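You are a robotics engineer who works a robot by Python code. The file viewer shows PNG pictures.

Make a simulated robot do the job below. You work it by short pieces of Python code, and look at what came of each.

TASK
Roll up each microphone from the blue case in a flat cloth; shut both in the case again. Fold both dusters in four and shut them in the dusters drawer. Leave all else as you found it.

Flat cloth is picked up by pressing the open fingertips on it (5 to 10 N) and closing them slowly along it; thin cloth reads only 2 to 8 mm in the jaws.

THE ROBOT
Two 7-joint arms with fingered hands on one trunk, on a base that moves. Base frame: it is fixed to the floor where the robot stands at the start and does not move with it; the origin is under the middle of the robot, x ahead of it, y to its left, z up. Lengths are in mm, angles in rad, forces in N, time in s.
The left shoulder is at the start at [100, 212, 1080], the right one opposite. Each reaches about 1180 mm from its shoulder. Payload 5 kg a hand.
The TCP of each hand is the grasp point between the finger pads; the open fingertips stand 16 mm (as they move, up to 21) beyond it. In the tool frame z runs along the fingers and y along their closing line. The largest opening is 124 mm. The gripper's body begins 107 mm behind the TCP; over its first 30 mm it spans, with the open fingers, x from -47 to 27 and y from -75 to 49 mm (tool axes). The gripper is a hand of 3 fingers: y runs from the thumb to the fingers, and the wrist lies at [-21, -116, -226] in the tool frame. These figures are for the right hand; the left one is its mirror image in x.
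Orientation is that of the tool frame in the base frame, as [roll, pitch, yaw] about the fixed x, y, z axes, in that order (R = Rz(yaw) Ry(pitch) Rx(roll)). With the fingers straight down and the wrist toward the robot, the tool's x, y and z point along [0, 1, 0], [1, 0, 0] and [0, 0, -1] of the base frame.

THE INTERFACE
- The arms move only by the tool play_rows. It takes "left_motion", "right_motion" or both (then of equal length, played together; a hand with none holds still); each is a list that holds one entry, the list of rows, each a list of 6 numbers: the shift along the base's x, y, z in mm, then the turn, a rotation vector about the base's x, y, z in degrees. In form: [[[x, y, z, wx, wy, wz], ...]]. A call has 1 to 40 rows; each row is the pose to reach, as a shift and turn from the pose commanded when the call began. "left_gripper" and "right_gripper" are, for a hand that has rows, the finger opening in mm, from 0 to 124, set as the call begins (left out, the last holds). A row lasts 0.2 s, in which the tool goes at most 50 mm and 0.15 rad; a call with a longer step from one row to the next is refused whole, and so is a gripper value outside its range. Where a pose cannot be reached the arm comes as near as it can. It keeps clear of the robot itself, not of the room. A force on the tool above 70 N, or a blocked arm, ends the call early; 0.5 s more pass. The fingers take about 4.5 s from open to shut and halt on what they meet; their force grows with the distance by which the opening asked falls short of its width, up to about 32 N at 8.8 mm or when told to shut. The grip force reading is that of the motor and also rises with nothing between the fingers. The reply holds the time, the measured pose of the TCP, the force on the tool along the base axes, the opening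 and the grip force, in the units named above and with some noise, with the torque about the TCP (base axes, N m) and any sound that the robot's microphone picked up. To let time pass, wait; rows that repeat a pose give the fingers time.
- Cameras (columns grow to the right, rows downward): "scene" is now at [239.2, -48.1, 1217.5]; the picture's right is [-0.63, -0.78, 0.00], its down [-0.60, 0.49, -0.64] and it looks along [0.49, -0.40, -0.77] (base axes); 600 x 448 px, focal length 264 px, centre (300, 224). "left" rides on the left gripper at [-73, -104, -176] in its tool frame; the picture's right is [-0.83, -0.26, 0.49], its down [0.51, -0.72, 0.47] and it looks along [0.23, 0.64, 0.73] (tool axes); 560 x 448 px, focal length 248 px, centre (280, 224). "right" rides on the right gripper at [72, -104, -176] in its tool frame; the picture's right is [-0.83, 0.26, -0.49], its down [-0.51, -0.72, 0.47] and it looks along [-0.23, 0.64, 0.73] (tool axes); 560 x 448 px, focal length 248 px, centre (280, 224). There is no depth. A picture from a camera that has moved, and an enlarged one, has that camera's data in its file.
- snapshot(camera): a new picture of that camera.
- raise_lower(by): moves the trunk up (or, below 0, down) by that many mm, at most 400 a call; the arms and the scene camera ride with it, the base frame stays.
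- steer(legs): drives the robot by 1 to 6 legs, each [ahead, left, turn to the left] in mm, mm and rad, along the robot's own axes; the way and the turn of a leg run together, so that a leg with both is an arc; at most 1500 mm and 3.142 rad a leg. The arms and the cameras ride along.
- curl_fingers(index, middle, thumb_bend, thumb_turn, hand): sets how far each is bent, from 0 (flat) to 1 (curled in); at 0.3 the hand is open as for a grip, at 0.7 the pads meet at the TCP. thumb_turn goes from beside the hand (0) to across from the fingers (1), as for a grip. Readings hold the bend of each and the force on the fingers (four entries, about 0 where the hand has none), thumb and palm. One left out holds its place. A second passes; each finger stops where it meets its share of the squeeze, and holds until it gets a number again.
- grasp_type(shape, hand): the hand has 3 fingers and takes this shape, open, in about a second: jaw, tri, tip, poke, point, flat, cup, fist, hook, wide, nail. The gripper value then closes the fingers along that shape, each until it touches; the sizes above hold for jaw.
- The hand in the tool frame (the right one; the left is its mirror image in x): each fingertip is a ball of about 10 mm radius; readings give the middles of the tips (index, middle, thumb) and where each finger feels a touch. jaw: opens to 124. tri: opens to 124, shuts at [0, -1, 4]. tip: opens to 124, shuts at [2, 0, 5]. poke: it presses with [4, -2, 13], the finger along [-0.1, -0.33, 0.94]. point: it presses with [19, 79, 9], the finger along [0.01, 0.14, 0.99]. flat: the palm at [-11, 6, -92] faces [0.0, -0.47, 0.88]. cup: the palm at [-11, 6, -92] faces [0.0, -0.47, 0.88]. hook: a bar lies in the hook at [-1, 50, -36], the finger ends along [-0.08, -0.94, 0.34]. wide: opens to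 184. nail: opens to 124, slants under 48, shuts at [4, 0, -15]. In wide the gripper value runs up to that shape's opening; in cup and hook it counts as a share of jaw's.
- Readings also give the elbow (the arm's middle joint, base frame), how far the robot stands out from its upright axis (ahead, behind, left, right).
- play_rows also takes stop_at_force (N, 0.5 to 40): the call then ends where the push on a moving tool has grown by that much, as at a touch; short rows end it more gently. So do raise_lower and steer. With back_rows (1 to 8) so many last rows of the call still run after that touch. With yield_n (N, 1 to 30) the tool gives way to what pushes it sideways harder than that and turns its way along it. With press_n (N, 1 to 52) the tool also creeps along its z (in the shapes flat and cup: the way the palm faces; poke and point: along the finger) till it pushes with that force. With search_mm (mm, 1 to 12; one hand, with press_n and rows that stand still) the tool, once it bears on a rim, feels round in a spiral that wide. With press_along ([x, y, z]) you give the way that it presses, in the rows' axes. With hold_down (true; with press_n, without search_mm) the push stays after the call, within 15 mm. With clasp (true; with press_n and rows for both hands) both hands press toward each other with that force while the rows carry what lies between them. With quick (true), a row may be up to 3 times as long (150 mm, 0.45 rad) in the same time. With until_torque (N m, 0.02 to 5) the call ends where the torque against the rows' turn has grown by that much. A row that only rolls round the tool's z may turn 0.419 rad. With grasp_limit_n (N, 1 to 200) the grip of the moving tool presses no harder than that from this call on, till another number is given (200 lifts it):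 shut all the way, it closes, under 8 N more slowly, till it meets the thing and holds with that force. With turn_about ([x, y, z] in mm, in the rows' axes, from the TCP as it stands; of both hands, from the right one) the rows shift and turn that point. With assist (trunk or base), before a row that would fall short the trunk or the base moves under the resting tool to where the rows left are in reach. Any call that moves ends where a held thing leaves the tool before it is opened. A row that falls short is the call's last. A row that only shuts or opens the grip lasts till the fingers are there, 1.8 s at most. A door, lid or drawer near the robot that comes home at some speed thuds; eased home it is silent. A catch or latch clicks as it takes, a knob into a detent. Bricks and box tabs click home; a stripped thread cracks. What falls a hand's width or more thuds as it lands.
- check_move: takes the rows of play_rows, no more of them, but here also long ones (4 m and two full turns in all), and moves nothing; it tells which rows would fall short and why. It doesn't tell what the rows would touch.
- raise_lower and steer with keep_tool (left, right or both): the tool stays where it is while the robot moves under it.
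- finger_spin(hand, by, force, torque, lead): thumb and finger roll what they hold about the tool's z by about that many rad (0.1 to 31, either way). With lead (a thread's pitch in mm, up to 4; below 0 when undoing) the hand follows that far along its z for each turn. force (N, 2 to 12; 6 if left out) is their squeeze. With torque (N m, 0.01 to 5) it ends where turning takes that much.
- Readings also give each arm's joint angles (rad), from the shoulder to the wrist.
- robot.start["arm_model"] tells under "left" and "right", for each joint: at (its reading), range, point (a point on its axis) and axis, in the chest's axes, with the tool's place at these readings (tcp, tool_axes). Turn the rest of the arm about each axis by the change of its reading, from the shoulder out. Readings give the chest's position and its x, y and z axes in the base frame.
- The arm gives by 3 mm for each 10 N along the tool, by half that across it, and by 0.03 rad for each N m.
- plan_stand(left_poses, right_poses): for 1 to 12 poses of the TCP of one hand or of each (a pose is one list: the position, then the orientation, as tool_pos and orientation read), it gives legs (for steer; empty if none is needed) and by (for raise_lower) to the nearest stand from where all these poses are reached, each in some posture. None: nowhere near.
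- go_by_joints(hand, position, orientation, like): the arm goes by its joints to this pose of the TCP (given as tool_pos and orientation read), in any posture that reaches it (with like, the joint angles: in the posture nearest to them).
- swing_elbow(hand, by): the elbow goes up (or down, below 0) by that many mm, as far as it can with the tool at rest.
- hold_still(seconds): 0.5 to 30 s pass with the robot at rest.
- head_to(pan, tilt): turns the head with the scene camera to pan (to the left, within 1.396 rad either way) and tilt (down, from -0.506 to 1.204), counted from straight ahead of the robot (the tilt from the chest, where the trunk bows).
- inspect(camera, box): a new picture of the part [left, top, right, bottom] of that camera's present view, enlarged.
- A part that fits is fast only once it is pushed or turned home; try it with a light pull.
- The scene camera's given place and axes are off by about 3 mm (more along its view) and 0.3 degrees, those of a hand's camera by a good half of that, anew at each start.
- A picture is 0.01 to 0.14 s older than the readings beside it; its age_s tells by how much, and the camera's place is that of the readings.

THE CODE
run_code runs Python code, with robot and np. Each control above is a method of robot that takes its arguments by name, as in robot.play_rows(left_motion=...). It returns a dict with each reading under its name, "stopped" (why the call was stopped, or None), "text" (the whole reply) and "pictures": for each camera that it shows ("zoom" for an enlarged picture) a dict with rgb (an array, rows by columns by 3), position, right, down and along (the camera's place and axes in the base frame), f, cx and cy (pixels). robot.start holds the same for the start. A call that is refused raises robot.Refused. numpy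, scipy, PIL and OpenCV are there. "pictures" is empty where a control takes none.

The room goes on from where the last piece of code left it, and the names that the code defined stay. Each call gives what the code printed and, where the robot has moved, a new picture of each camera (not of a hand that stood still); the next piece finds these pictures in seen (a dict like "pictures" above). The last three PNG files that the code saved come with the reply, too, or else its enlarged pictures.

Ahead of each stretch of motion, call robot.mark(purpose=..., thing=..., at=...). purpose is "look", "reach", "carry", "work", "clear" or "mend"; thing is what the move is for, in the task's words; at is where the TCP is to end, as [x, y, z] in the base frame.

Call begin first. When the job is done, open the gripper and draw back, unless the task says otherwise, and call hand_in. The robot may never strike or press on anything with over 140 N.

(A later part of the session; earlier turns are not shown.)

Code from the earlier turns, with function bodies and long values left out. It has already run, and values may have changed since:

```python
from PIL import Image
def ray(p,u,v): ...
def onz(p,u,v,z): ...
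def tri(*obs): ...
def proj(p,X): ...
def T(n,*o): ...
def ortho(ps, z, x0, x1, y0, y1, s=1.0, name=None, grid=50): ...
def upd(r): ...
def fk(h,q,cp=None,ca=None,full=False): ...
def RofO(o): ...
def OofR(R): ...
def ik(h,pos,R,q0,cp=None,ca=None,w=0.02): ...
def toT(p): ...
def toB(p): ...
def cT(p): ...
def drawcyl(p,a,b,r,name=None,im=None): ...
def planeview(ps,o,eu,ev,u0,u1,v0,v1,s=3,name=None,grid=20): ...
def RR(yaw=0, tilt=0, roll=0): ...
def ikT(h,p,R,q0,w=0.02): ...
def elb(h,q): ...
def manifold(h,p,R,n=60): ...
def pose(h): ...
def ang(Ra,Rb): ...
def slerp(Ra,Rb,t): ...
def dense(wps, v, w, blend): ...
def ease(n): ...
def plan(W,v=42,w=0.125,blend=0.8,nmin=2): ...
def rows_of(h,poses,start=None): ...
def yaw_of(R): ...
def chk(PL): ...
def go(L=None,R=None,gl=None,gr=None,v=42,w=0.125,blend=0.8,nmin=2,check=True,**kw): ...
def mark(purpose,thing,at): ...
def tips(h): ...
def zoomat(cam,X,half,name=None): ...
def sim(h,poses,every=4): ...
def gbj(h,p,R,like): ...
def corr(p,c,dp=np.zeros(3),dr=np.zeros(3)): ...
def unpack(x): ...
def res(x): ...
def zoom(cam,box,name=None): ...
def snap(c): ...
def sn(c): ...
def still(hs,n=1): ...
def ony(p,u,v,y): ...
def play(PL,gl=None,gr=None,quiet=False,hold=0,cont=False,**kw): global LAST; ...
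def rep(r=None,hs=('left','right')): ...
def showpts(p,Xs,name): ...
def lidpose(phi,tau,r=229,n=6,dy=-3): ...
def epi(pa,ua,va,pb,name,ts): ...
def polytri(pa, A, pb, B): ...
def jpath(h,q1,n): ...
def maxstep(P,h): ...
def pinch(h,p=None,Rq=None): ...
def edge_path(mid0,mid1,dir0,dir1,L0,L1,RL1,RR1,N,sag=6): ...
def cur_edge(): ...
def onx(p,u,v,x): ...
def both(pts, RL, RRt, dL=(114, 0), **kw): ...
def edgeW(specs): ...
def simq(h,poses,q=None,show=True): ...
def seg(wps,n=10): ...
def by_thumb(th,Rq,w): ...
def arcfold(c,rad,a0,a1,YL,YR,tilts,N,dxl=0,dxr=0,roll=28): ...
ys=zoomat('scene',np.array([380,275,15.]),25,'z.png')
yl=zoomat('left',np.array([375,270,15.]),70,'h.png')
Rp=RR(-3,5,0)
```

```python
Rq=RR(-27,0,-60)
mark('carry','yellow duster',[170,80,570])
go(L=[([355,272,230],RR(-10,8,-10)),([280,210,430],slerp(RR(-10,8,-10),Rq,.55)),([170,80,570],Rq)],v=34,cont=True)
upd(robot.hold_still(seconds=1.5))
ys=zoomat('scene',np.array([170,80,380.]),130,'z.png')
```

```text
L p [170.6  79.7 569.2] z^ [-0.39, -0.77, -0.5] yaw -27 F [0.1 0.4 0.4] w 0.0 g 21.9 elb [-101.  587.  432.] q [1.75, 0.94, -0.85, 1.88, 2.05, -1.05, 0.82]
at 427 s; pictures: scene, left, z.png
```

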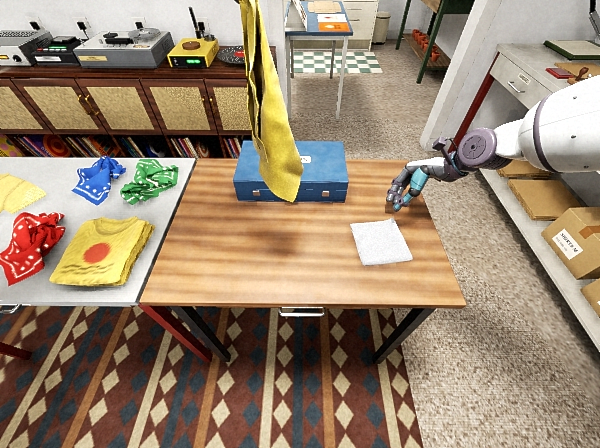

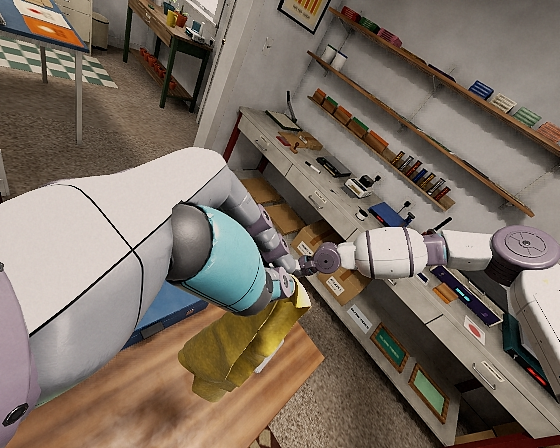

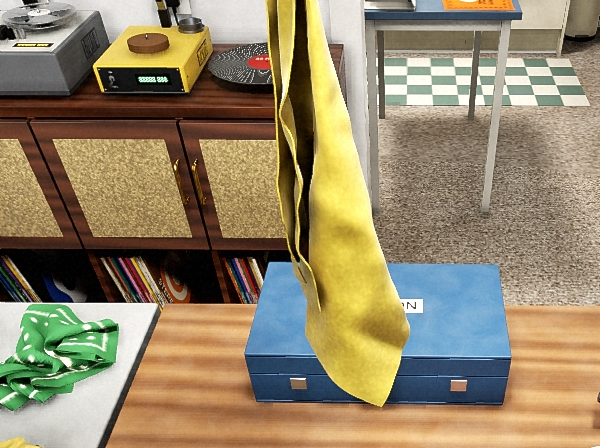

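```python
ys=zoom('scene',[220,110,340,210],'z.png')
yl=zoom('left',[160,260,330,410],'h.png')
print(ys['position'],yl['position'])
b=snap('right'); print(proj(b,np.array([170,20,230.])))
s=snap('scene'); print(onx(s,293,202,170), onx(s,293,202,150))
```

```text
[-263.1    3.3  627.1] [130.  231.2 718.5]
[-831.3  234.3]
[170.   20.6 184.3] [150.   19.8 204.7]
at 431 s; pictures: z.png, h.png
```

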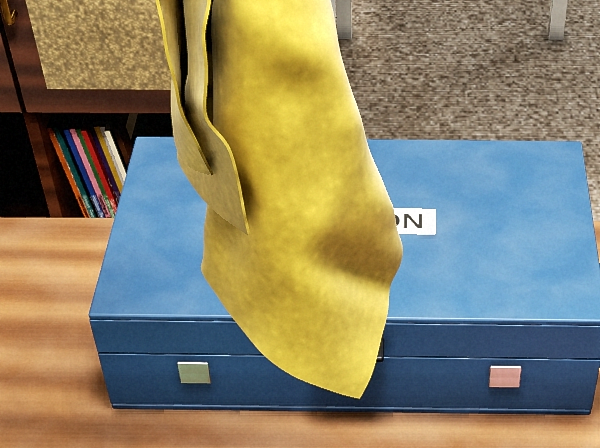

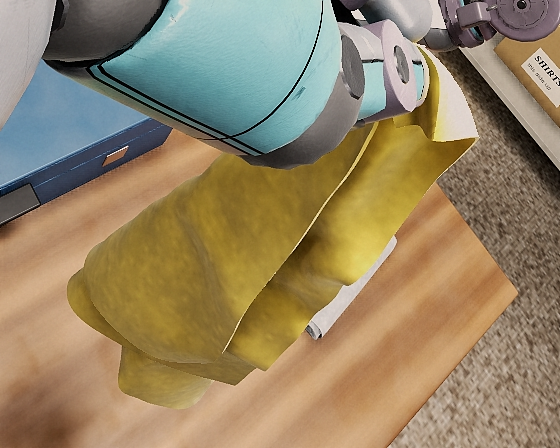

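```python
Rg2=RR(8,0,118); Ppre=np.array([158,-75,215.])
q1,e=ikT('right',Ppre,Rg2,[0.55,0.36,-0.4,1.9,2.15,-0.55,0.27]); print(np.round(q1,2),e,elb('right',q1).round())
P=jpath('right',q1,24)
print(maxstep(P,'right'))
for p,Rq in P[::2]: print(p.round(),np.round(Rq[:,2],2))
sim('right',P,3)
```

```text
[ 0.4  0.4 -0.2  1.9  2.3 -0.7  0.2] 7.514410113877151e-05 [-357. -382.   32.]
(np.float64(54.12020560345827), np.float64(0.11002754383685288))
[ 268. -284.   74.] [-0.3  0.5 -0.8]
[ 255. -362.   99.] [-0.2  0.5 -0.8]
[ 228. -430.  114.] [-0.1  0.6 -0.8]
[ 195. -474.  116.] [-0.   0.7 -0.7]
[ 163. -492.  107.] [ 0.   0.8 -0.6]
[ 138. -484.   92.] [ 0.1  0.8 -0.5]
[ 123. -452.   77.] [ 0.1  0.9 -0.4]
[ 121. -400.   69.] [ 0.2  1.  -0.2]
[ 128. -330.   76.] [ 0.1  1.  -0. ]
[ 140. -249.  100.] [0.1 1.  0.1]
[ 152. -162.  147.] [0.  0.9 0.3]
[158. -86. 205.] [-0.1  0.9  0.5]
0 [ 268.1 -284.    74.2] [-0.73, 2.31, 0.47, 1.67, 2.32, -0.3, 0.4] [ -81. -550.  588.] 0.0
3 [ 243.  -398.9  108.2] [-0.59, 2.06, 0.39, 1.69, 2.32, -0.36, 0.38] [-179. -622.  579.] 0.0
6 [ 194.8 -474.1  116. ] [-0.44, 1.79, 0.32, 1.71, 2.3, -0.42, 0.36] [-288. -672.  529.] 0.0
9 [ 149.1 -491.3   99.7] [-0.38, 1.55, 0.31, 1.74, 2.34, -0.46, 0.29] [-373. -686.  453.] 0.0
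12 [ 123.5 -452.4   76.9] [-0.14, 1.35, 0.08, 1.76, 2.49, -0.47, 0.15] [-420. -675.  371.] 0.0
15 [ 123.1 -366.6   70.3] [0.05, 1.1, -0.05, 1.79, 2.52, -0.52, 0.1] [-440. -634.  261.] 0.0
18 [ 140.1 -249.   100.5] [0.23, 0.85, -0.17, 1.81, 2.54, -0.56, 0.06] [-420. -565.  158.] 0.0
21 [ 156.5 -118.1  178.4] [0.4, 0.61, -0.27, 1.84, 2.55, -0.61, 0.01] [-367. -472.   78.] 0.0
23 [158. -75. 215.] [0.46, 0.52, -0.31, 1.85, 2.56, -0.62, -0.0] [-343. -437.   60.] 0.0
at 431 s; pictures: none, as the robot has not moved
```

```python
p1,R1_=pose('right')
for mid,fr in [([200,-380,170],.45),([170,-400,160],.4),([150,-420,170],.35),([180,-330,190],.5),([120,-380,170],.4),([200,-420,200],.5)]:
    PL=plan({'right':[(mid,slerp(R1_,Rg2,fr)),(Ppre,Rg2)]},blend=2)
    print(mid,len(PL['right']),end=' '); simq('right',PL['right'])
```

```text
[200, -380, 170] 16 right [158. -75. 215.] [-1.14, 2.41, 0.57, 1.85, 1.48, 1.35, 1.7] [ -28. -511.  454.] margin 0.01 err 1.930
[170, -400, 160] 15 right [158. -75. 215.] [-1.14, 2.41, 0.57, 1.85, 1.48, 1.35, 1.7] [ -28. -511.  454.] margin 0.01 err 1.909
[150, -420, 170] 16 right [158. -75. 215.] [-1.14, 2.41, 0.57, 1.85, 1.48, 1.35, 1.7] [ -28. -511.  454.] margin 0.01 err 1.904
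[180, -330, 190] 15 right [158. -75. 215.] [-1.14, 2.41, 0.57, 1.85, 1.48, 1.35, 1.7] [ -28. -511.  454.] margin 0.01 err 1.894
[120, -380, 170] 15 right [158. -75. 215.] [-1.14, 2.41, 0.57, 1.85, 1.48, 1.35, 1.7] [ -28. -511.  454.] margin 0.01 err 1.897
[200, -420, 200] 17 right [158. -75. 215.] [-1.14, 2.41, 0.57, 1.85, 1.48, 1.35, 1.7] [ -28. -511.  454.] margin 0.01 err 1.958
at 431 s; pictures: none, as the robot has not moved
```

```python
for m1,o1,m2,o2 in [([170,-330,140],(0,35,40),[150,-220,180],(4,20,85)),([150,-360,130],(10,40,40),[140,-250,170],(10,25,85)),([180,-380,130],(0,25,50),[130,-300,150],(0,15,85)),([170,-400,120],(20,25,50),[130,-300,150],(20,10,90)),([200,-330,130],(30,30,40),[160,-230,170],(35,15,85)),([170,-330,140],(-20,35,40),[150,-220,180],(-15,20,85))]:
    PL=plan({'right':[(m1,RR(*o1)),(m2,RR(*o2)),(Ppre,Rg2)]},blend=2)
    print(m1,o1,len(PL['right']),end=' '); simq('right',PL['right'])
```

```text
[170, -330, 140] (0, 35, 40) 22 right [158. -75. 215.] [-1.14, 2.41, 0.57, 1.85, 1.48, 1.35, 1.7] [ -28. -511.  454.] margin 0.01 err 0.000
[150, -360, 130] (10, 40, 40) 23 right [158. -75. 215.] [-1.14, 2.41, 0.57, 1.85, 1.48, 1.35, 1.7] [ -28. -511.  454.] margin 0.01 err 2.062
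[180, -380, 130] (0, 25, 50) 20 right [158. -75. 215.] [-1.14, 2.41, 0.57, 1.85, 1.48, 1.35, 1.7] [ -28. -511.  454.] margin 0.01 err 1.946
[170, -400, 120] (20, 25, 50) 21 right [158. -75. 215.] [-1.14, 2.41, 0.57, 1.85, 1.48, 1.35, 1.7] [ -28. -511.  454.] margin 0.01 err 2.111
[200, -330, 130] (30, 30, 40) 23 right [158. -75. 215.] [-1.14, 2.41, 0.57, 1.85, 1.48, 1.35, 1.7] [ -28. -511.  454.] margin 0.01 err 2.138
[170, -330, 140] (-20, 35, 40) 24 right [158. -75. 215.] [-1.11, 2.45, 0.51, 1.85, 1.52, 1.4, 1.7] [ -16. -496.  466.] margin 0.04 err 0.000
at 431 s; pictures: none, as the robot has not moved
```

```python
for qt_ in (q1, ikT('right',Ppre,Rg2,[0.35,0.1,-0.05,1.9,1.9,-0.8,0.4])[0]):
  P=jpath('right',qt_,24); ts=ease(24)[0]
  for a in (0.4,0.6,0.8,1.0):
    P2=[(p*a+(1-a)*(p1+(Ppre-p1)*t)+np.array([0,0,45*np.sin(np.pi*t)]),Rq) for (p,Rq),t in zip(P,ts)]
    print(a,np.round(maxstep(P2,'right'),2),round(min(p[1] for p,_ in P2)),end=' '); simq('right',P2)
```

```text
0.4 [25.1  0.1] -320 right [158. -75. 215.] [-1.14, 2.41, 0.57, 1.85, 1.48, 1.35, 1.7] [ -28. -511.  454.] margin 0.01 err 0.247
0.6 [33.5  0.1] -375 right [158. -75. 215.] [-1.14, 2.41, 0.57, 1.85, 1.48, 1.35, 1.7] [ -28. -511.  454.] margin 0.01 err 1.023
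0.8 [42.1  0.1] -434 right [158. -75. 215.] [0.5, 0.62, -0.41, 1.85, 2.78, -0.57, -0.17] [-329. -473.   84.] margin 0.01 err 0.006
1.0 [50.7  0.1] -492 right [158. -75. 215.] [0.42, 0.38, -0.17, 1.85, 2.3, -0.73, 0.19] [-358. -379.   31.] margin 0.26 err 0.000
0.4 [25.4  0.1] -324 right [158. -75. 215.] [-1.14, 2.41, 0.57, 1.85, 1.48, 1.35, 1.7] [ -28. -511.  454.] margin 0.01 err 0.285
0.6 [34.1  0.1] -381 right [158. -75. 215.] [-1.14, 2.41, 0.57, 1.85, 1.48, 1.35, 1.7] [ -28. -511.  454.] margin 0.01 err 1.296
0.8 [43.   0.1] -441 right [158. -75. 215.] [0.52, 0.64, -0.44, 1.85, 2.84, -0.56, -0.22] [-324. -482.   91.] margin 0.01 err 1.442
1.0 [51.9  0.1] -501 right [158. -75. 215.] [0.42, 0.36, -0.15, 1.85, 2.28, -0.74, 0.21] [-359. -372.   29.] margin 0.26 err 0.000
at 431 s; pictures: none, as the robot has not moved
```

```python
mark('reach','yellow duster',Ppre)
go(R=[([250,-285,140],RR(0,-14,34))],gr=60)
gbj('right',Ppre,Rg2,q1)
ys=zoom('scene',[235,125,355,225],'z.png')
yr=zoomat('right',np.array([160,30,225.]),110,'h.png')
```

```text
R p [ 250.8 -284.3  139.8] z^ [-0.2, 0.56, -0.8] yaw 0 F [ 0.1  0.  -0.2] w 56.9 g 0.1 elb [-138. -593.  598.] q [-0.61, 2.17, 0.48, 1.78, 2.3, -0.3, 0.4]
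Traceback (most recent call last):
  File "code158", line 3, in <module>
    gbj('right',Ppre,Rg2,q1)
    ~~~^^^^^^^^^^^^^^^^^^^^^
  File "code17", line 2, in gbj
    r=upd(robot.go_by_joints(hand=h,position=[float(x) for x in toB(p)],orientation=OofR(RT@R),like=[float(x) for x in like])); rep(r,[h]); return r
          ~~~~~~~~~~~~~~~~~~^^^^^^^^^^^^^^^^^^^^^^^^^^^^^^^^^^^^^^^^^^^^^^^^^^^^^^^^^^^^^^^^^^^^^^^^^^^^^^^^^^^^^^^^^^^^^^^^^
Refused: it found no way there; nothing moved
at 432 s; pictures: scene, right
```

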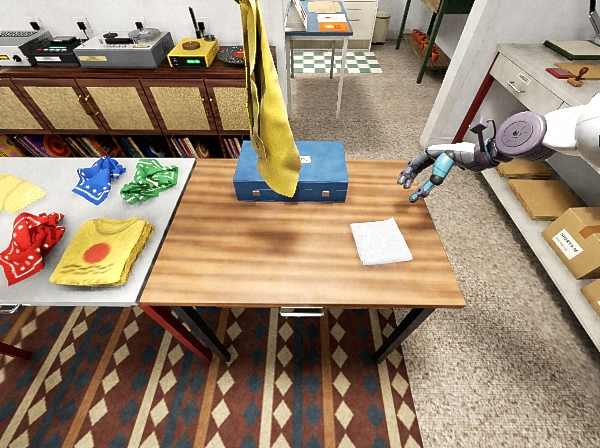

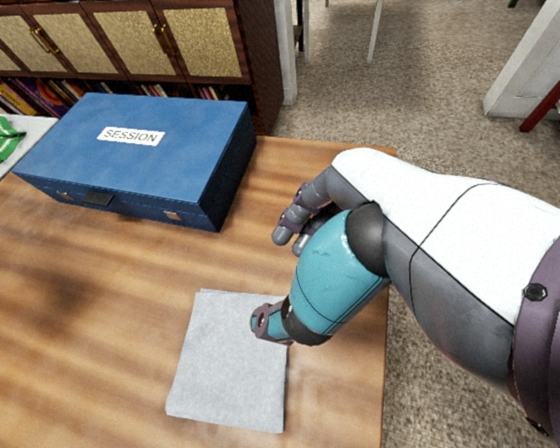

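```python
P=jpath('right',q1,24); print(maxstep(P,'right'))
for p,Rq in P[::3]: print(p.round(),np.round(Rq[:,2],2),'wrist',(p+Rq@np.array([-21,-116,-226])).round())
simq('right',P)
print(robot.check_move(right_motion=[rows_of('right',P)])['text'])
```

```text
(np.float64(47.649097971359645), np.float64(0.098369491276433))
[ 250. -294.  142.] [-0.2  0.6 -0.8] wrist [ 176. -438.  339.]
[ 224. -386.  158.] [-0.1  0.7 -0.8] wrist [ 125. -533.  341.]
[ 185. -443.  152.] [ 0.   0.8 -0.7] wrist [  63. -600.  311.]
[ 150. -452.  130.] [ 0.1  0.9 -0.5] wrist [  11. -625.  256.]
[ 132. -415.  106.] [ 0.1  0.9 -0.3] wrist [ -17. -605.  187.]
[ 132. -338.   98.] [ 0.1  1.  -0.1] wrist [ -17. -543.  123.]
[ 145. -233.  122.] [0.1 1.  0.2] wrist [  10. -446.   83.]
[ 157. -114.  184.] [-0.1  0.9  0.4] wrist [  54. -323.   80.]
right [158. -75. 214.] [0.46, 0.53, -0.32, 1.85, 2.58, -0.62, -0.02] [-341. -440.   62.] margin 0.28 err 0.000
every row is in reach
right fingertips at the last pose, as now bent (base frame): [[720.0, -463.0, 1026.0], [721.0, -452.0, 1005.0], [641.0, -463.0, 1019.0]]
at 435 s; pictures: scene
```

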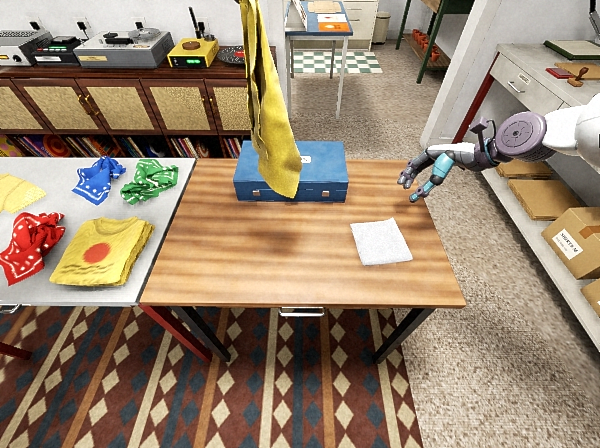

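```python
ts=ease(24)[0]
P2=[(p+np.array([0,0,18*np.sin(np.pi*t**1.5)]),Rq) for (p,Rq),t in zip(P,ts)]
simq('right',P2); print(maxstep(P2,'right'))
play({'right':P2})
ys=zoom('scene',[235,125,355,225],'z.png')
yr=zoomat('right',np.array([160,30,225.]),110,'h.png')
```

```text
right [158. -75. 214.] [0.45, 0.49, -0.27, 1.85, 2.49, -0.65, 0.05] [-347. -423.   52.] margin 0.37 err 0.000
(np.float64(45.85098082613374), np.float64(0.098369491276433))
R p [157.8 -75.2 215.1] z^ [-0.12, 0.87, 0.47] yaw 8 F [-0.7 -1.  -2. ] w 57.0 g 0.0 elb [-349. -419.   49.] q [0.44, 0.48, -0.26, 1.85, 2.47, -0.65, 0.07]
at 444 s; pictures: scene, right, z.png, h.png
```

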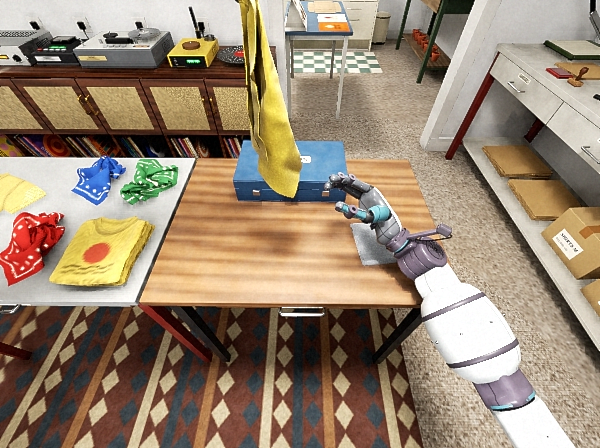

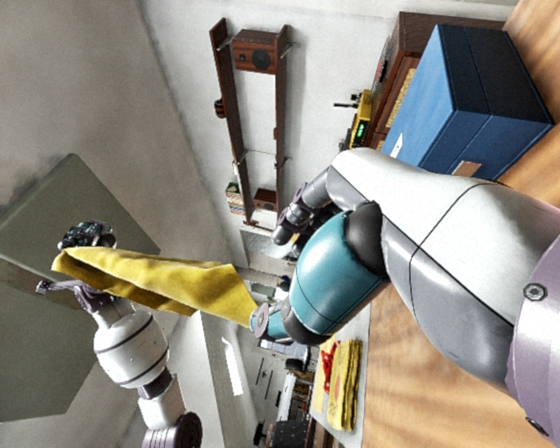

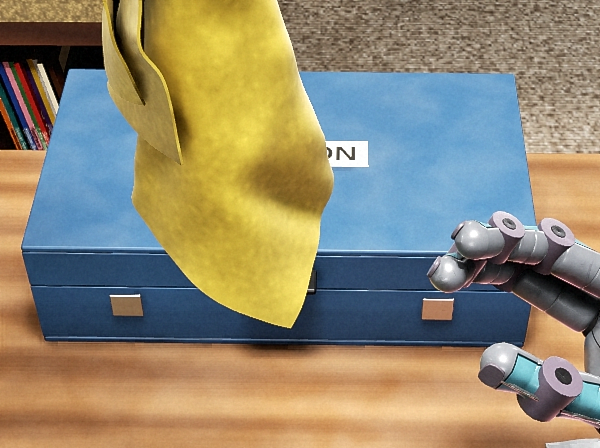

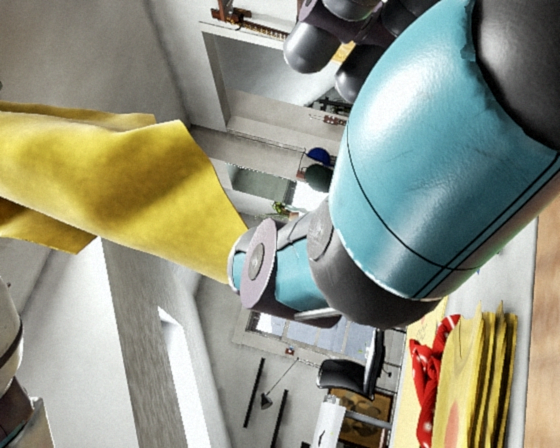

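```python
print('tip',tri((ys,290,328),(yr,293,302)))
print('kink',tri((ys,333,190),(yr,183,120)))
print(polytri(ys,[(306,290),(315,255),(320,220)],yr,[(183,120),(190,135),(215,180),(248,230),(293,302)]))
print(polytri(ys,[(260,320),(225,305),(190,275),(160,238),(133,203)],yr,[(0,205),(100,237),(165,258),(230,281),(293,302)]))
print('side corners',polytri(ys,[(180,165),(143,105)],yr,[(100,237),(78,253),(0,235)]))
```

```text
tip (array([134.3,  21.1, 216.7]), array([10.8, 10.8]))
kink (array([183.8,  -2.1, 277.2]), array([3.1, 3.1]))
[[151.6  11.9 239.9   0. ]
 [161.6   7.6 252.9   0. ]
 [172.3   5.3 265.2   0. ]]
[[129.3  32.8 241.9   0. ]
 [131.9  48.7 249.    0.1]
 [134.9  63.6 264.4   0.1]
 [137.4  75.3 284.    0.2]
 [139.4  85.1 301.7   0.2]]
side corners [[125.4  61.2 332.    0.1]
 [125.5  72.7 360.2   0.2]]
at 444 s; pictures: none, as the robot has not moved
```

```python
Rg3=RR(28,-14,120); Pp=np.array([143,27.5,247.]); Pt=Pp-4.5*Rg3[:,2]
PL=plan({'right':[(Pt-48*Rg3[:,2],Rg3),(Pt,Rg3)]},v=25)
simq('right',PL['right'])
mark('reach','yellow duster',Pt)
go(R=[(Pt-48*Rg3[:,2],Rg3),(Pt,Rg3)],v=25)
ys=zoom('scene',[245,140,345,225],'z.png')
yr=zoomat('right',Pp,90,'h.png')
```

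```text
right [144.  24. 245.] [0.7, 0.6, -0.59, 1.88, 2.41, -0.6, 0.48] [-255. -462.   96.] margin 0.40 err 0.000
R p [143.5  23.9 244.8] z^ [-0.3, 0.82, 0.48] yaw 28 F [-0.6 -0.7 -2.4] w 57.0 g 0.0 elb [-255. -462.   96.] q [0.7, 0.6, -0.59, 1.88, 2.41, -0.61, 0.48]
at 447 s; pictures: scene, right, z.png, h.png
```

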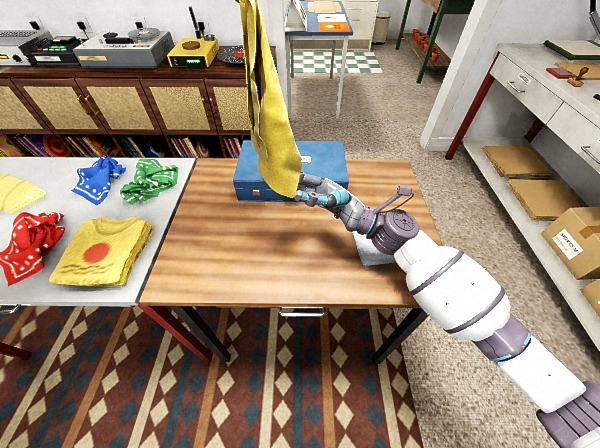

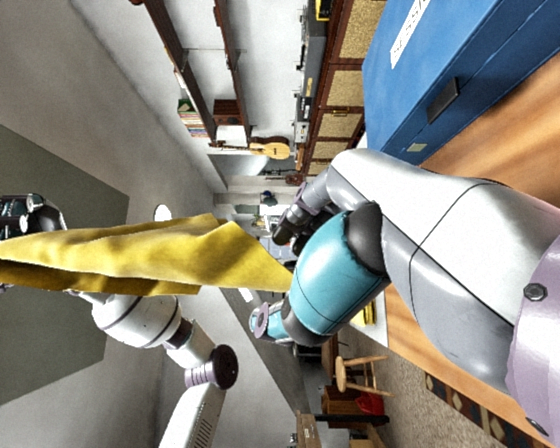

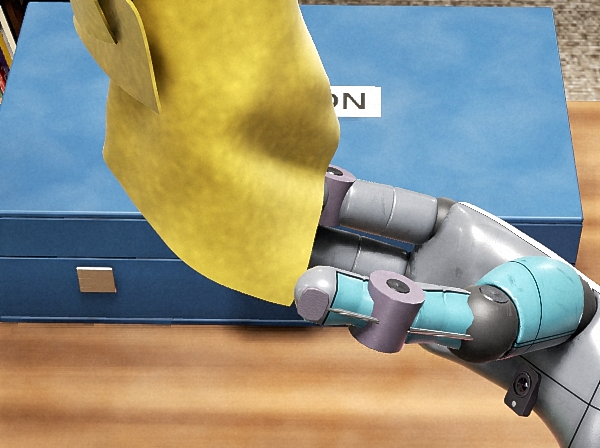

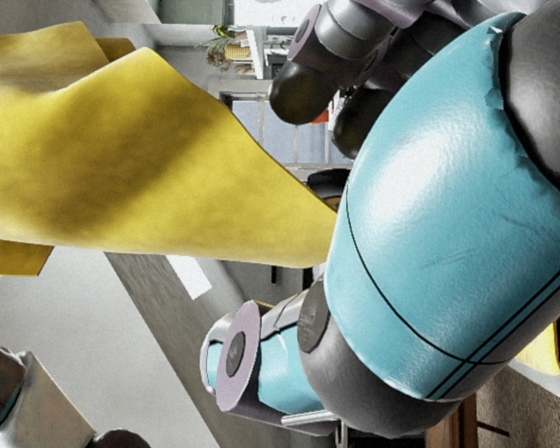

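```python
p,Rq=pose('right'); pc=pinch('right')
E=polytri(ys,[(296,290),(306,260),(316,225),(325,180)],yr,[(150,48),(215,100),(265,155),(335,210),(420,280)])
L=polytri(ys,[(280,304),(250,297),(215,282),(180,255),(140,205)],yr,[(0,240),(100,250),(200,258),(325,266),(420,280)])
print(np.round((E[:,:3]-pc)@Rq,1),E[:,3]); print(np.round((L[:,:3]-pc)@Rq,1),L[:,3])
print(proj(ys,pc),proj(yr,pc))
for u,v in[(380,250),(400,265),(420,278)]: X,e=tri((ys,291,306),(yr,u,v)); print(np.round((X-pc)@Rq,1),e)
```

```text
[[ -9.    1.9 -18.1]
 [  3.6   3.6 -18.9]
 [ 18.    6.1 -19.2]
 [ 35.1  12.4 -19.9]] [0.1 0.1 0.1 0.1]
[[-12.1  -8.3  -6.4]
 [-12.8  -4.    5.2]
 [-10.5   0.   20.1]
 [ -3.    2.6  37. ]
 [ 13.3   3.2  59.1]] [0.2 0.1 0.1 0.  0.1]
[267.5 265.1] [279.1 226.7]
[-19.   -0.9 -18.7] [3.7 3.7]
[-22.   -1.7 -20. ] [6.9 6.9]
[-24.7  -2.2 -21.6] [9.9 9.9]
at 447 s; pictures: none, as the robot has not moved
```

```python
p,Rq=pose('right')
play({'right':[(p+Rq[:,0]*min(4,2*(i+1)),Rq) for i in range(12)]},gr=0,grasp_limit_n=20)
ys=zoom('scene',[245,140,345,225],'z.png')
yr=zoomat('right',Pp,90,'h.png')
```

```text
R p [145.9  22.4 248. ] z^ [-0.3, 0.82, 0.48] yaw 28 F [-0.9 -0.5 -2.2] w 0.0 g 20.0 elb [-253. -464.   98.] q [0.7, 0.61, -0.58, 1.88, 2.41, -0.61, 0.49]
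at 453 s; pictures: scene, right, z.png, h.png
```

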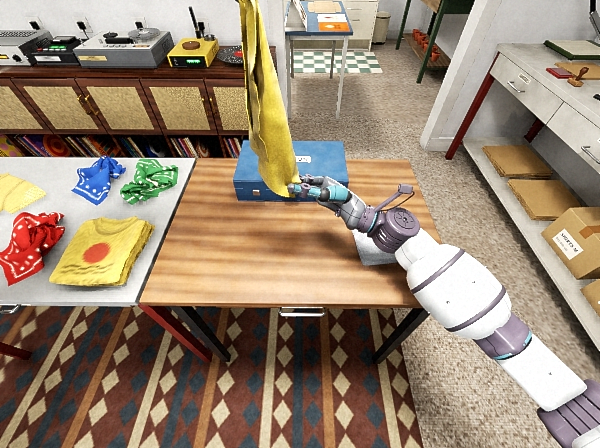

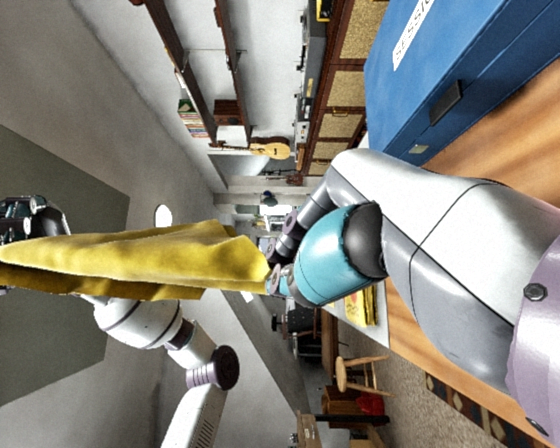

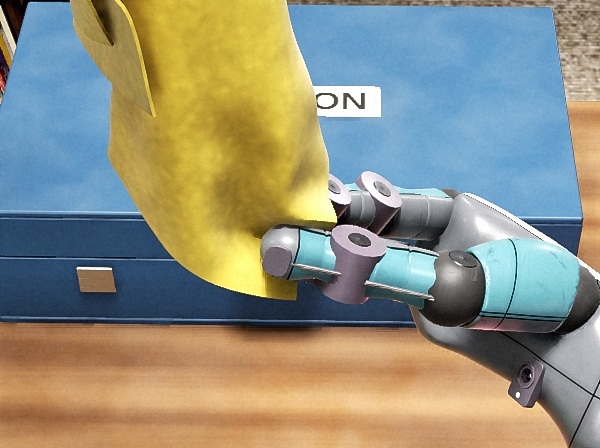

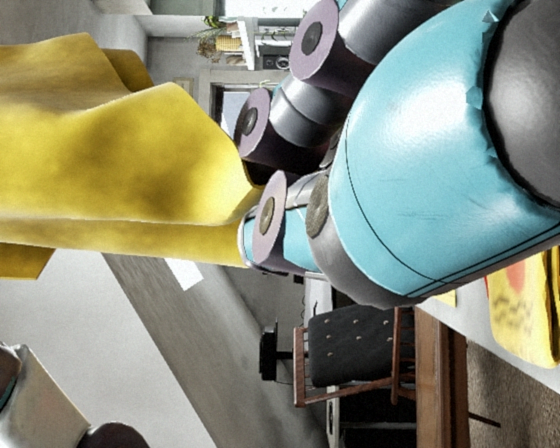

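```python
pR,RR_=pose('right'); pL,RL_=pose('left')
for Pf,Rf in [([220,60,430],RR(70,0,10)),([220,60,430],RR(90,0,10)),([220,60,430],RR(40,0,10)),([240,80,420],RR(90,0,0))]:
    W=[([170,-20,340],slerp(RR_,Rf,.45)),(Pf,Rf)]
    PL=plan({'right':W},blend=3); print(len(PL['right']),end=' '); simq('right',PL['right'])
for Pf,Rf in [([190,210,230],RR(-60,0,0)),([150,200,220],RR(-90,0,30)),([150,200,200],RR(-108,0,60)),([170,220,230],RR(-30,0,-50))]:
    W=[([180,220,450],slerp(RL_,Rf,.45)),(Pf,Rf)]
    PL=plan({'left':W},blend=3); print(len(PL['left']),end=' '); simq('left',PL['left'])
```

```text
19 right [220.  60. 430.] [1.81, 0.47, -0.96, 1.66, 1.65, -1.48, 0.0] [  39. -396.  424.] margin 0.46 err 0.000
20 right [220.  60. 430.] [1.79, 0.37, -0.89, 1.52, 1.77, -1.64, -0.35] [  53. -354.  412.] margin 0.37 err 0.000
18 right [220.  60. 430.] [1.91, 0.56, -1.1, 1.85, 1.4, -1.38, 0.62] [  24. -434.  460.] margin 0.47 err 0.000
22 right [240.  80. 420.] [1.8, 0.37, -0.93, 1.57, 1.65, -1.55, -0.41] [  54. -353.  415.] margin 0.46 err 0.000
12 left [190. 210. 230.] [1.49, 1.06, -1.0, 1.99, 1.54, -1.15, -0.22] [-166.  619.  370.] margin 0.52 err 0.000
17 left [150. 200. 220.] [1.29, 1.18, -0.9, 2.23, 1.43, -0.92, -0.82] [-230.  648.  362.] margin 0.28 err 0.000
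21 left [150. 200. 200.] [0.88, 1.3, -0.72, 2.25, 1.68, -0.43, -1.73] [-312.  671.  355.] margin 0.26 err 0.000
12 left [170. 220. 230.] [1.22, 1.16, -0.87, 1.83, 2.12, -0.94, 0.08] [-230.  643.  343.] margin 0.63 err 0.000
at 453 s; pictures: none, as the robot has not moved
```

```python
RfR=RR(75,0,10); RfL=RR(-70,0,-10)
WR=[([170,-20,340],slerp(RR_,RfR,.45)),([220,70,430],RfR)]
WL=[([185,225,440],slerp(RL_,RfL,.4)),([190,205,190],RfL)]
PL=plan({'left':WL,'right':WR},blend=3)
print([round(np.linalg.norm(a[0]-b[0])) for a,b in zip(PL['left'],PL['right'])])
simq('left',PL['left']); simq('right',PL['right'])
t=robot.check_move(**{h+'_motion':[rows_of(h,PL[h])] for h in PL})['text']; print(t[:60])
assert t.startswith('every') and max(np.linalg.norm(a[0]-b[0]) for a,b in zip(PL['left'],PL['right']))<330
mark('work','yellow duster',[220,70,430])
play(PL,cont=True)
ys=zoomat('scene',np.array([200,120,280.]),110,'z.png')
```

```text
[322, 305, 286, 271, 260, 246, 237, 229, 222, 215, 210, 206, 202, 203, 208, 219, 234, 254, 271, 277]
left [190. 205. 190.] [1.41, 0.97, -0.96, 1.82, 1.74, -1.26, -0.47] [-144.  595.  335.] margin 0.64 err 0.000
right [220.  70. 430.] [1.81, 0.43, -0.95, 1.62, 1.68, -1.51, -0.08] [  45. -379.  421.] margin 0.46 err 0.000
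every row is in reach
left fingertips at the last pose, as n
L p [189.8 205.5 190. ] z^ [-0.16, -0.06, -0.98] yaw -70 F [-0.3  0.8  0.4] w 0.0 g 22.0 elb [-144.  594.  334.] q [1.41, 0.97, -0.96, 1.81, 1.74, -1.27, -0.48]
R p [220.3  70.  429.6] z^ [-0.17, 0.05, -0.98] yaw 75 F [-0.2 -0.1 -0.2] w 0.0 g 19.8 elb [  45. -379.  420.] q [1.81, 0.43, -0.95, 1.62, 1.68, -1.5, -0.08]
at 460 s; pictures: scene, right, left, z.png
```

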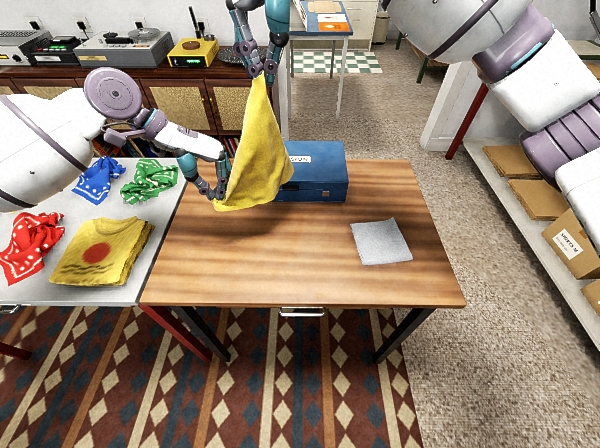

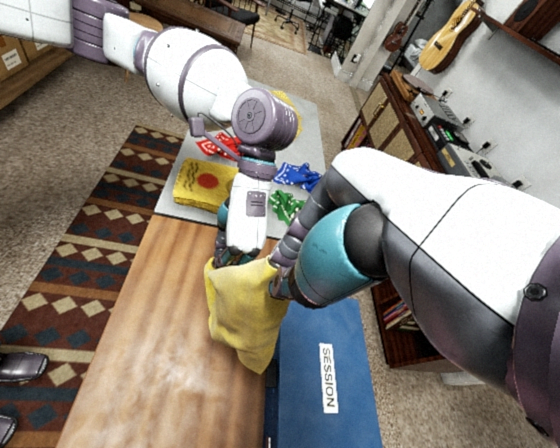

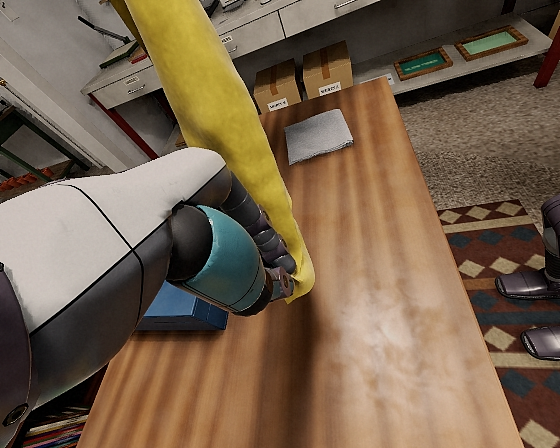

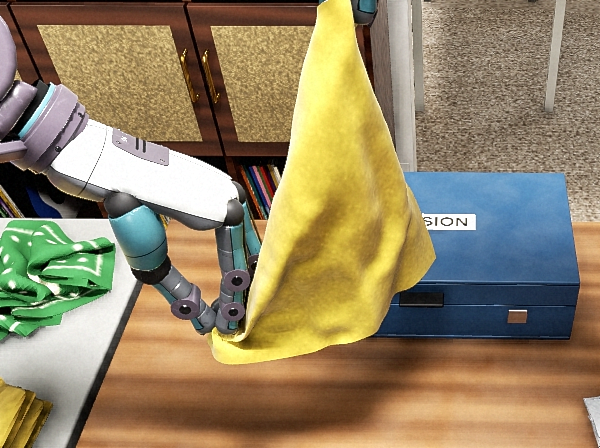

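```python
mark('clear','yellow duster',[150,250,200])
p,Rq=pose('left')
PL=plan({'left':[([150,250,205],RR(-85,0,10))]},v=16)
PL={'left':[(p,Rq)]*2+PL['left']}
play(PL,gl=50,cont=True)
upd(robot.hold_still(seconds=2))
ys=zoomat('scene',np.array([220,70,230.]),90,'z.png')
yl=zoomat('left',np.array([220,70,200.]),170,'h.png')
```

```text
L p [149.8 249.7 205.3] z^ [0.17, 0.02, -0.99] yaw -85 F [-0.1  0.4  0. ] w 49.1 g 0.0 elb [-216.  643.  365.] q [1.35, 1.16, -0.91, 2.03, 1.7, -1.15, -0.81]
at 466 s; pictures: scene, left, z.png, h.png
```

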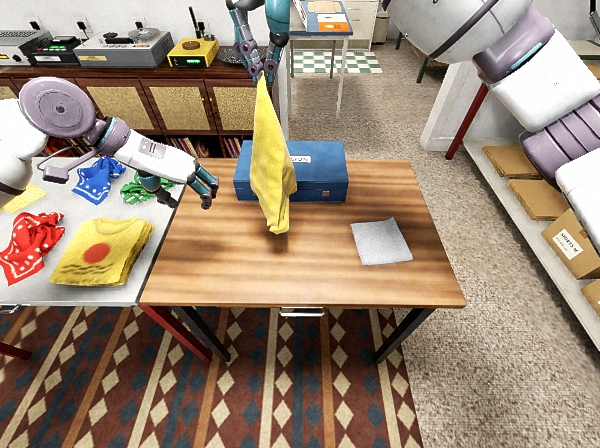

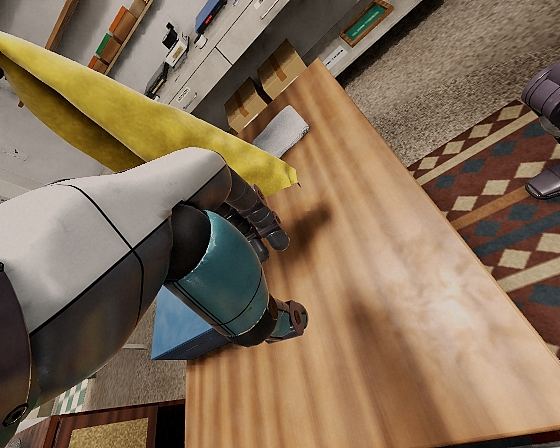

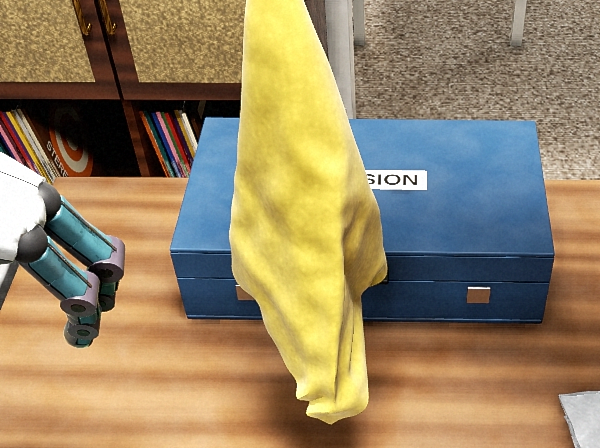

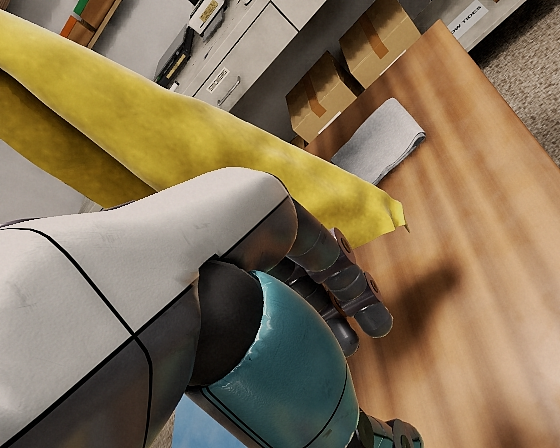

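```python
z1=zoom('scene',[250,190,310,240]); z2=zoom('left',[250,150,320,206])
yr=zoomat('right',np.array([230,70,200.]),90)
Image.fromarray(np.hstack([z1['rgb'][:448],z2['rgb'][:448]])).save('z.png') if z1['rgb'].shape[0]>=448 and z2['rgb'].shape[0]>=448 else print(z1['rgb'].shape,z2['rgb'].shape)
Image.fromarray(yr['rgb']).save('h.png')
a=snap('left'); Image.fromarray(a['rgb']).resize((1120,896),Image.BICUBIC).save('l.png')
```

```text
at 468 s; pictures: z.png, h.png, l.png
```

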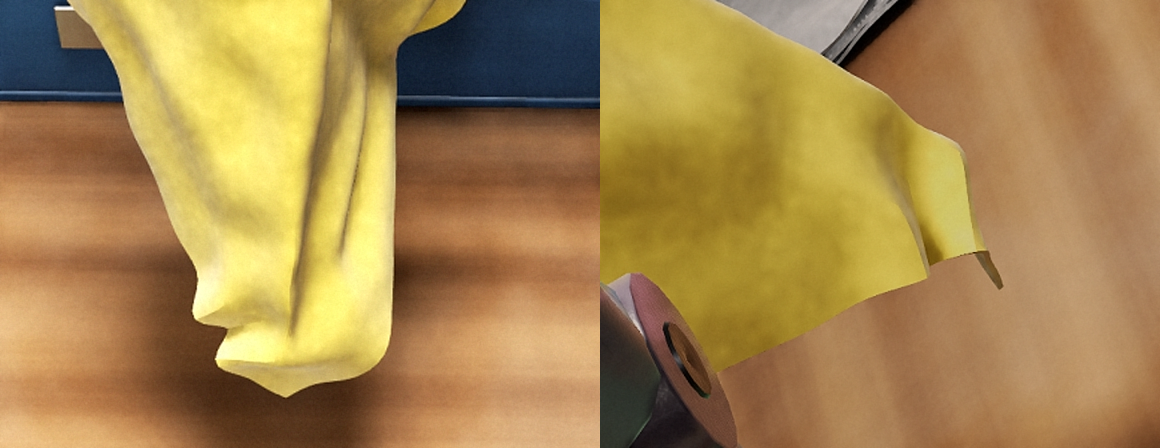

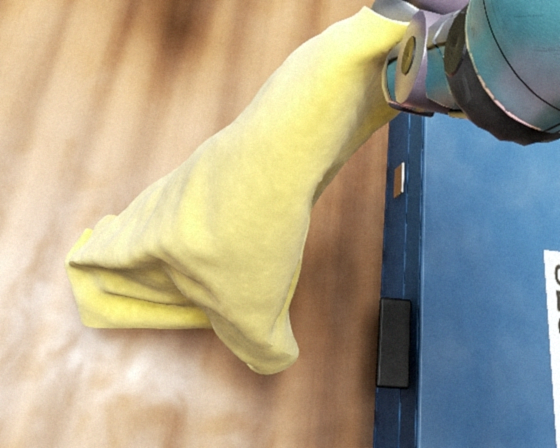

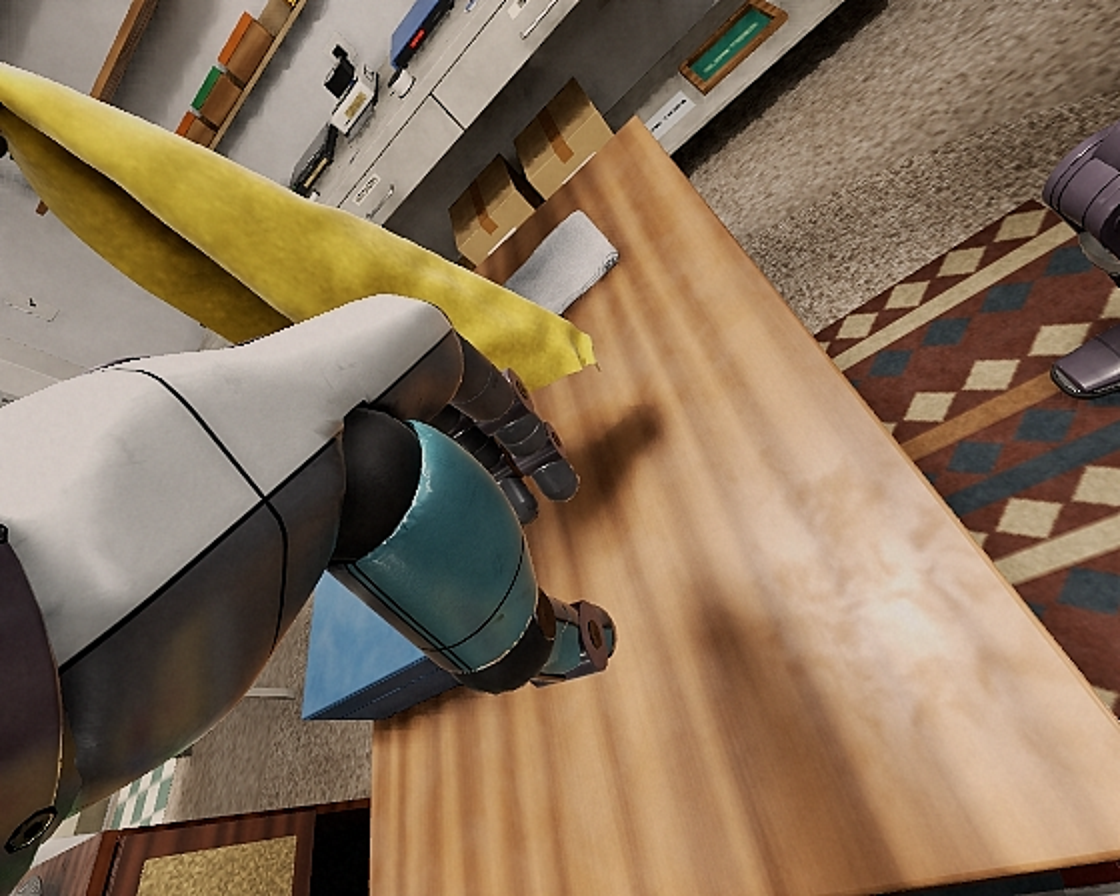

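```python
pR,RR_=pose('right'); pL,RL_=pose('left')
for yw,tl,rl in [(150,-10,0),(170,-20,0),(190,-25,0),(210,-25,0),(230,-20,0),(210,-25,-20),(230,-25,-25)]:
    W=[(pR,RR_)]+[(pR+np.array([-20,0,20])*t,RR(75+(yw-75)*t,tl*t,10+(rl-10)*t)) for t in (.25,.5,.75,1)]
    print(yw,tl,rl,end=' '); simq('right',seg(W,6))
for yw,rl in [(-108,70),(-130,60),(-150,55),(-170,50),(-150,70),(-170,70)]:
    W=[(pL,RL_),([150,180,200],RR((-85+yw)/2,0,35)),([170,110,195],RR(yw,0,rl))]
    print(yw,rl,end=' '); simq('left',seg(W,10))
```

```text
150 -10 0 right [200.  70. 450.] [1.95, 0.22, -1.03, 1.39, 1.94, -2.0, -1.26] [  75. -281.  478.] margin 0.01 err 0.000
170 -20 0 right [200.  70. 450.] [2.06, 0.24, -1.19, 1.46, 1.93, -2.0, -1.59] [  71. -288.  528.] margin 0.01 err 0.000
190 -25 0 right [200.  70. 450.] [2.11, 0.27, -1.26, 1.53, 1.9, -2.0, -1.92] [  66. -299.  549.] margin 0.01 err 0.000
210 -25 0 right [200.  70. 450.] [2.17, 0.29, -1.34, 1.56, 1.92, -2.0, -2.28] [  60. -307.  573.] margin 0.01 err 0.000
230 -20 0 right [200.  70. 450.] [2.29, 0.27, -1.51, 1.52, 1.99, -2.0, -2.69] [  49. -299.  622.] margin 0.01 err 0.000
210 -25 -20 right [200.  70. 450.] [2.01, 0.33, -1.13, 1.53, 1.98, -2.0, -2.47] [  64. -331.  504.] margin 0.01 err 0.000
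230 -25 -25 right [200.  70. 450.] [2.13, 0.34, -1.33, 1.43, 2.12, -2.0, -2.95] [  58. -332.  555.] margin 0.01 err 0.000
-108 70 left [170. 110. 195.] [1.04, 1.14, -0.96, 2.26, 1.08, -0.28, -1.31] [-254.  638.  304.] margin 0.23 err 0.000
-130 60 left [170. 110. 195.] [1.04, 1.03, -0.77, 2.06, 1.96, -0.81, -2.12] [-224.  612.  275.] margin 0.35 err 0.000
-150 55 left [170. 110. 195.] [1.17, 0.9, -0.78, 1.86, 2.11, -1.26, -2.31] [-167.  575.  263.] margin 0.43 err 0.000
-170 50 left [170. 110. 195.] [1.31, 0.77, -0.85, 1.67, 2.14, -1.64, -2.44] [-104.  529.  268.] margin 0.37 err 0.000
-150 70 left [170. 110. 195.] [1.0, 0.9, -0.66, 1.85, 2.23, -1.18, -2.6] [-205.  576.  229.] margin 0.40 err 0.000
-170 70 left [170. 110. 195.] [1.14, 0.77, -0.72, 1.62, 2.3, -1.59, -2.73] [-142.  531.  226.] margin 0.27 err 0.000
at 468 s; pictures: none, as the robot has not moved
```

```python
WR=[(pR+np.array([-30,-10,20])*t,RR(75+(175-75)*t,-33*t,10-10*t)) for t in (.25,.5,.75,1)]
WL=[([150,255,200],RR(-118,0,30)),([150,240,200],RR(-150,0,55))]
PL=plan({'left':WL,'right':WR},w=0.095)
simq('left',PL['left']); simq('right',PL['right'])
t=robot.check_move(**{h+'_motion':[rows_of(h,PL[h])] for h in PL})['text']; print(t[:60]); assert t.startswith('every')
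mark('work','yellow duster',WR[-1][0])
play(PL,cont=True)
upd(robot.hold_still(seconds=2))
ys=zoomat('scene',np.array([200,70,190.]),70,'z.png')
yl=zoomat('left',np.array([200,70,170.]),150,'h.png')
```

```text
left [150. 240. 200.] [1.08, 1.11, -0.69, 1.81, 2.28, -1.37, -2.5] [-236.  633.  309.] margin 0.48 err 0.000
right [190.  60. 450.] [2.04, 0.28, -1.16, 1.66, 1.75, -1.99, -1.61] [  68. -308.  519.] margin 0.01 err 0.000
every row is in reach
left fingertips at the last pose, as n
L p [150.2 240.4 199.9] z^ [0.41, -0.71, -0.57] yaw -150 F [0.3 0.2 0.5] w 49.1 g 0.0 elb [-236.  634.  310.] q [1.09, 1.11, -0.7, 1.81, 2.29, -1.36, -2.51]
R p [190.   59.9 449.9] z^ [0.54, -0.05, -0.84] yaw 175 F [ 0.  -0.2 -0.3] w 0.0 g 20.6 elb [  45. -332.  608.] q [2.26, 0.34, -1.44, 1.66, 1.93, -1.77, -1.68]
at 475 s; pictures: scene, right, left, z.png, h.png
```

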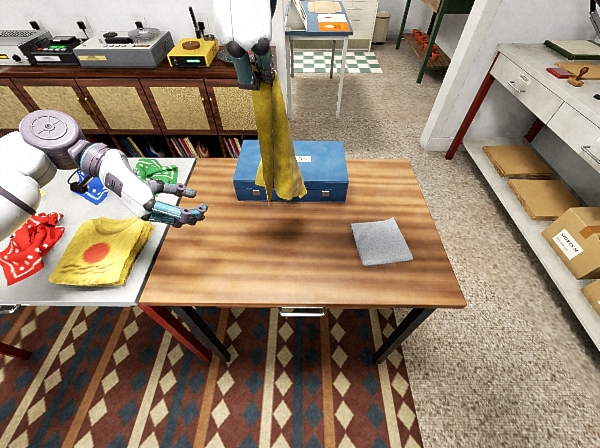

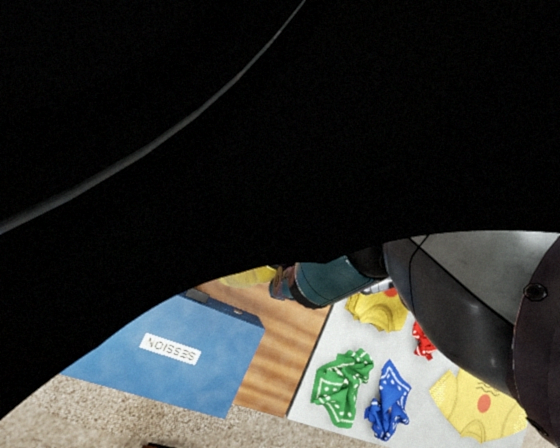

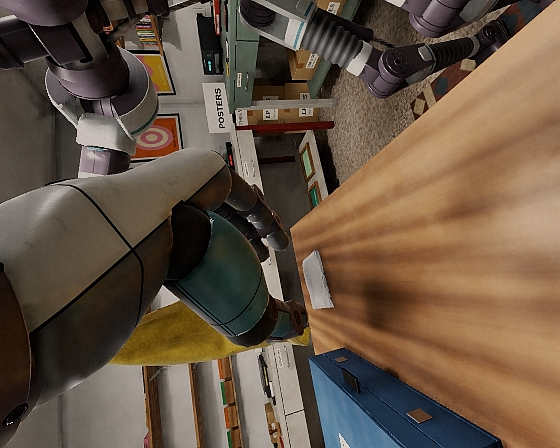

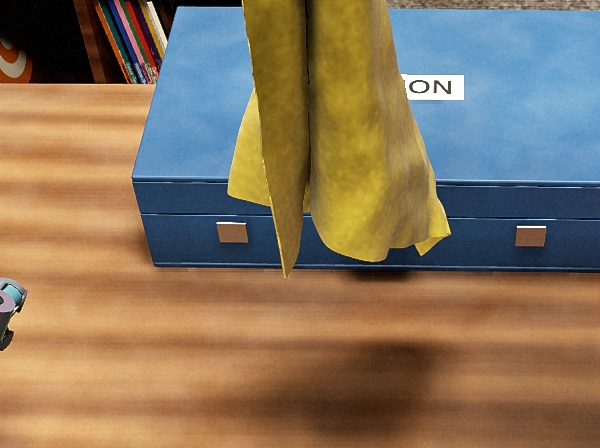

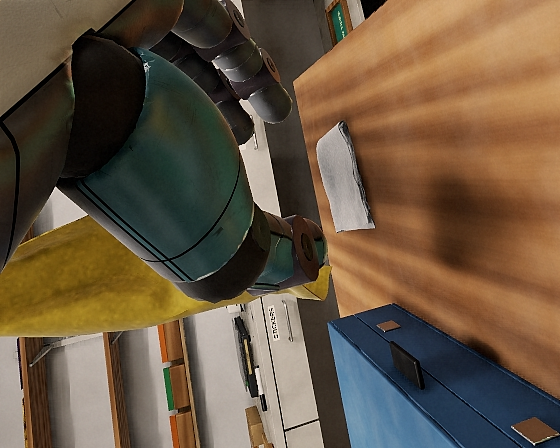

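```python
z1=zoom('scene',[225,45,325,125],'z1.png'); z2=zoom('scene',[230,130,335,215],'z2.png')
print(proj(z1,pinch('right')), [proj(z1,t) for t in tips('right')])
s=snap('scene')
for X in (110,130,150,170,190): print(onx(s,269.5,206,X), np.linalg.norm(onx(s,269.5,206,X)-pinch('right')))
```

```text
[249.8 185.7] [array([266.6, 201.8]), array([197.7, 207. ]), array([234.4, 158.1])]
[110.   66.4 232.8] 228.7097443090726
[130.   69.8 211.7] 242.66555267125582
[150.   73.1 190.7] 259.1860036509554
[170.   76.5 169.6] 277.8139471801992
[190.   79.9 148.5] 298.1546322482921
at 475 s; pictures: z1.png, z2.png
```

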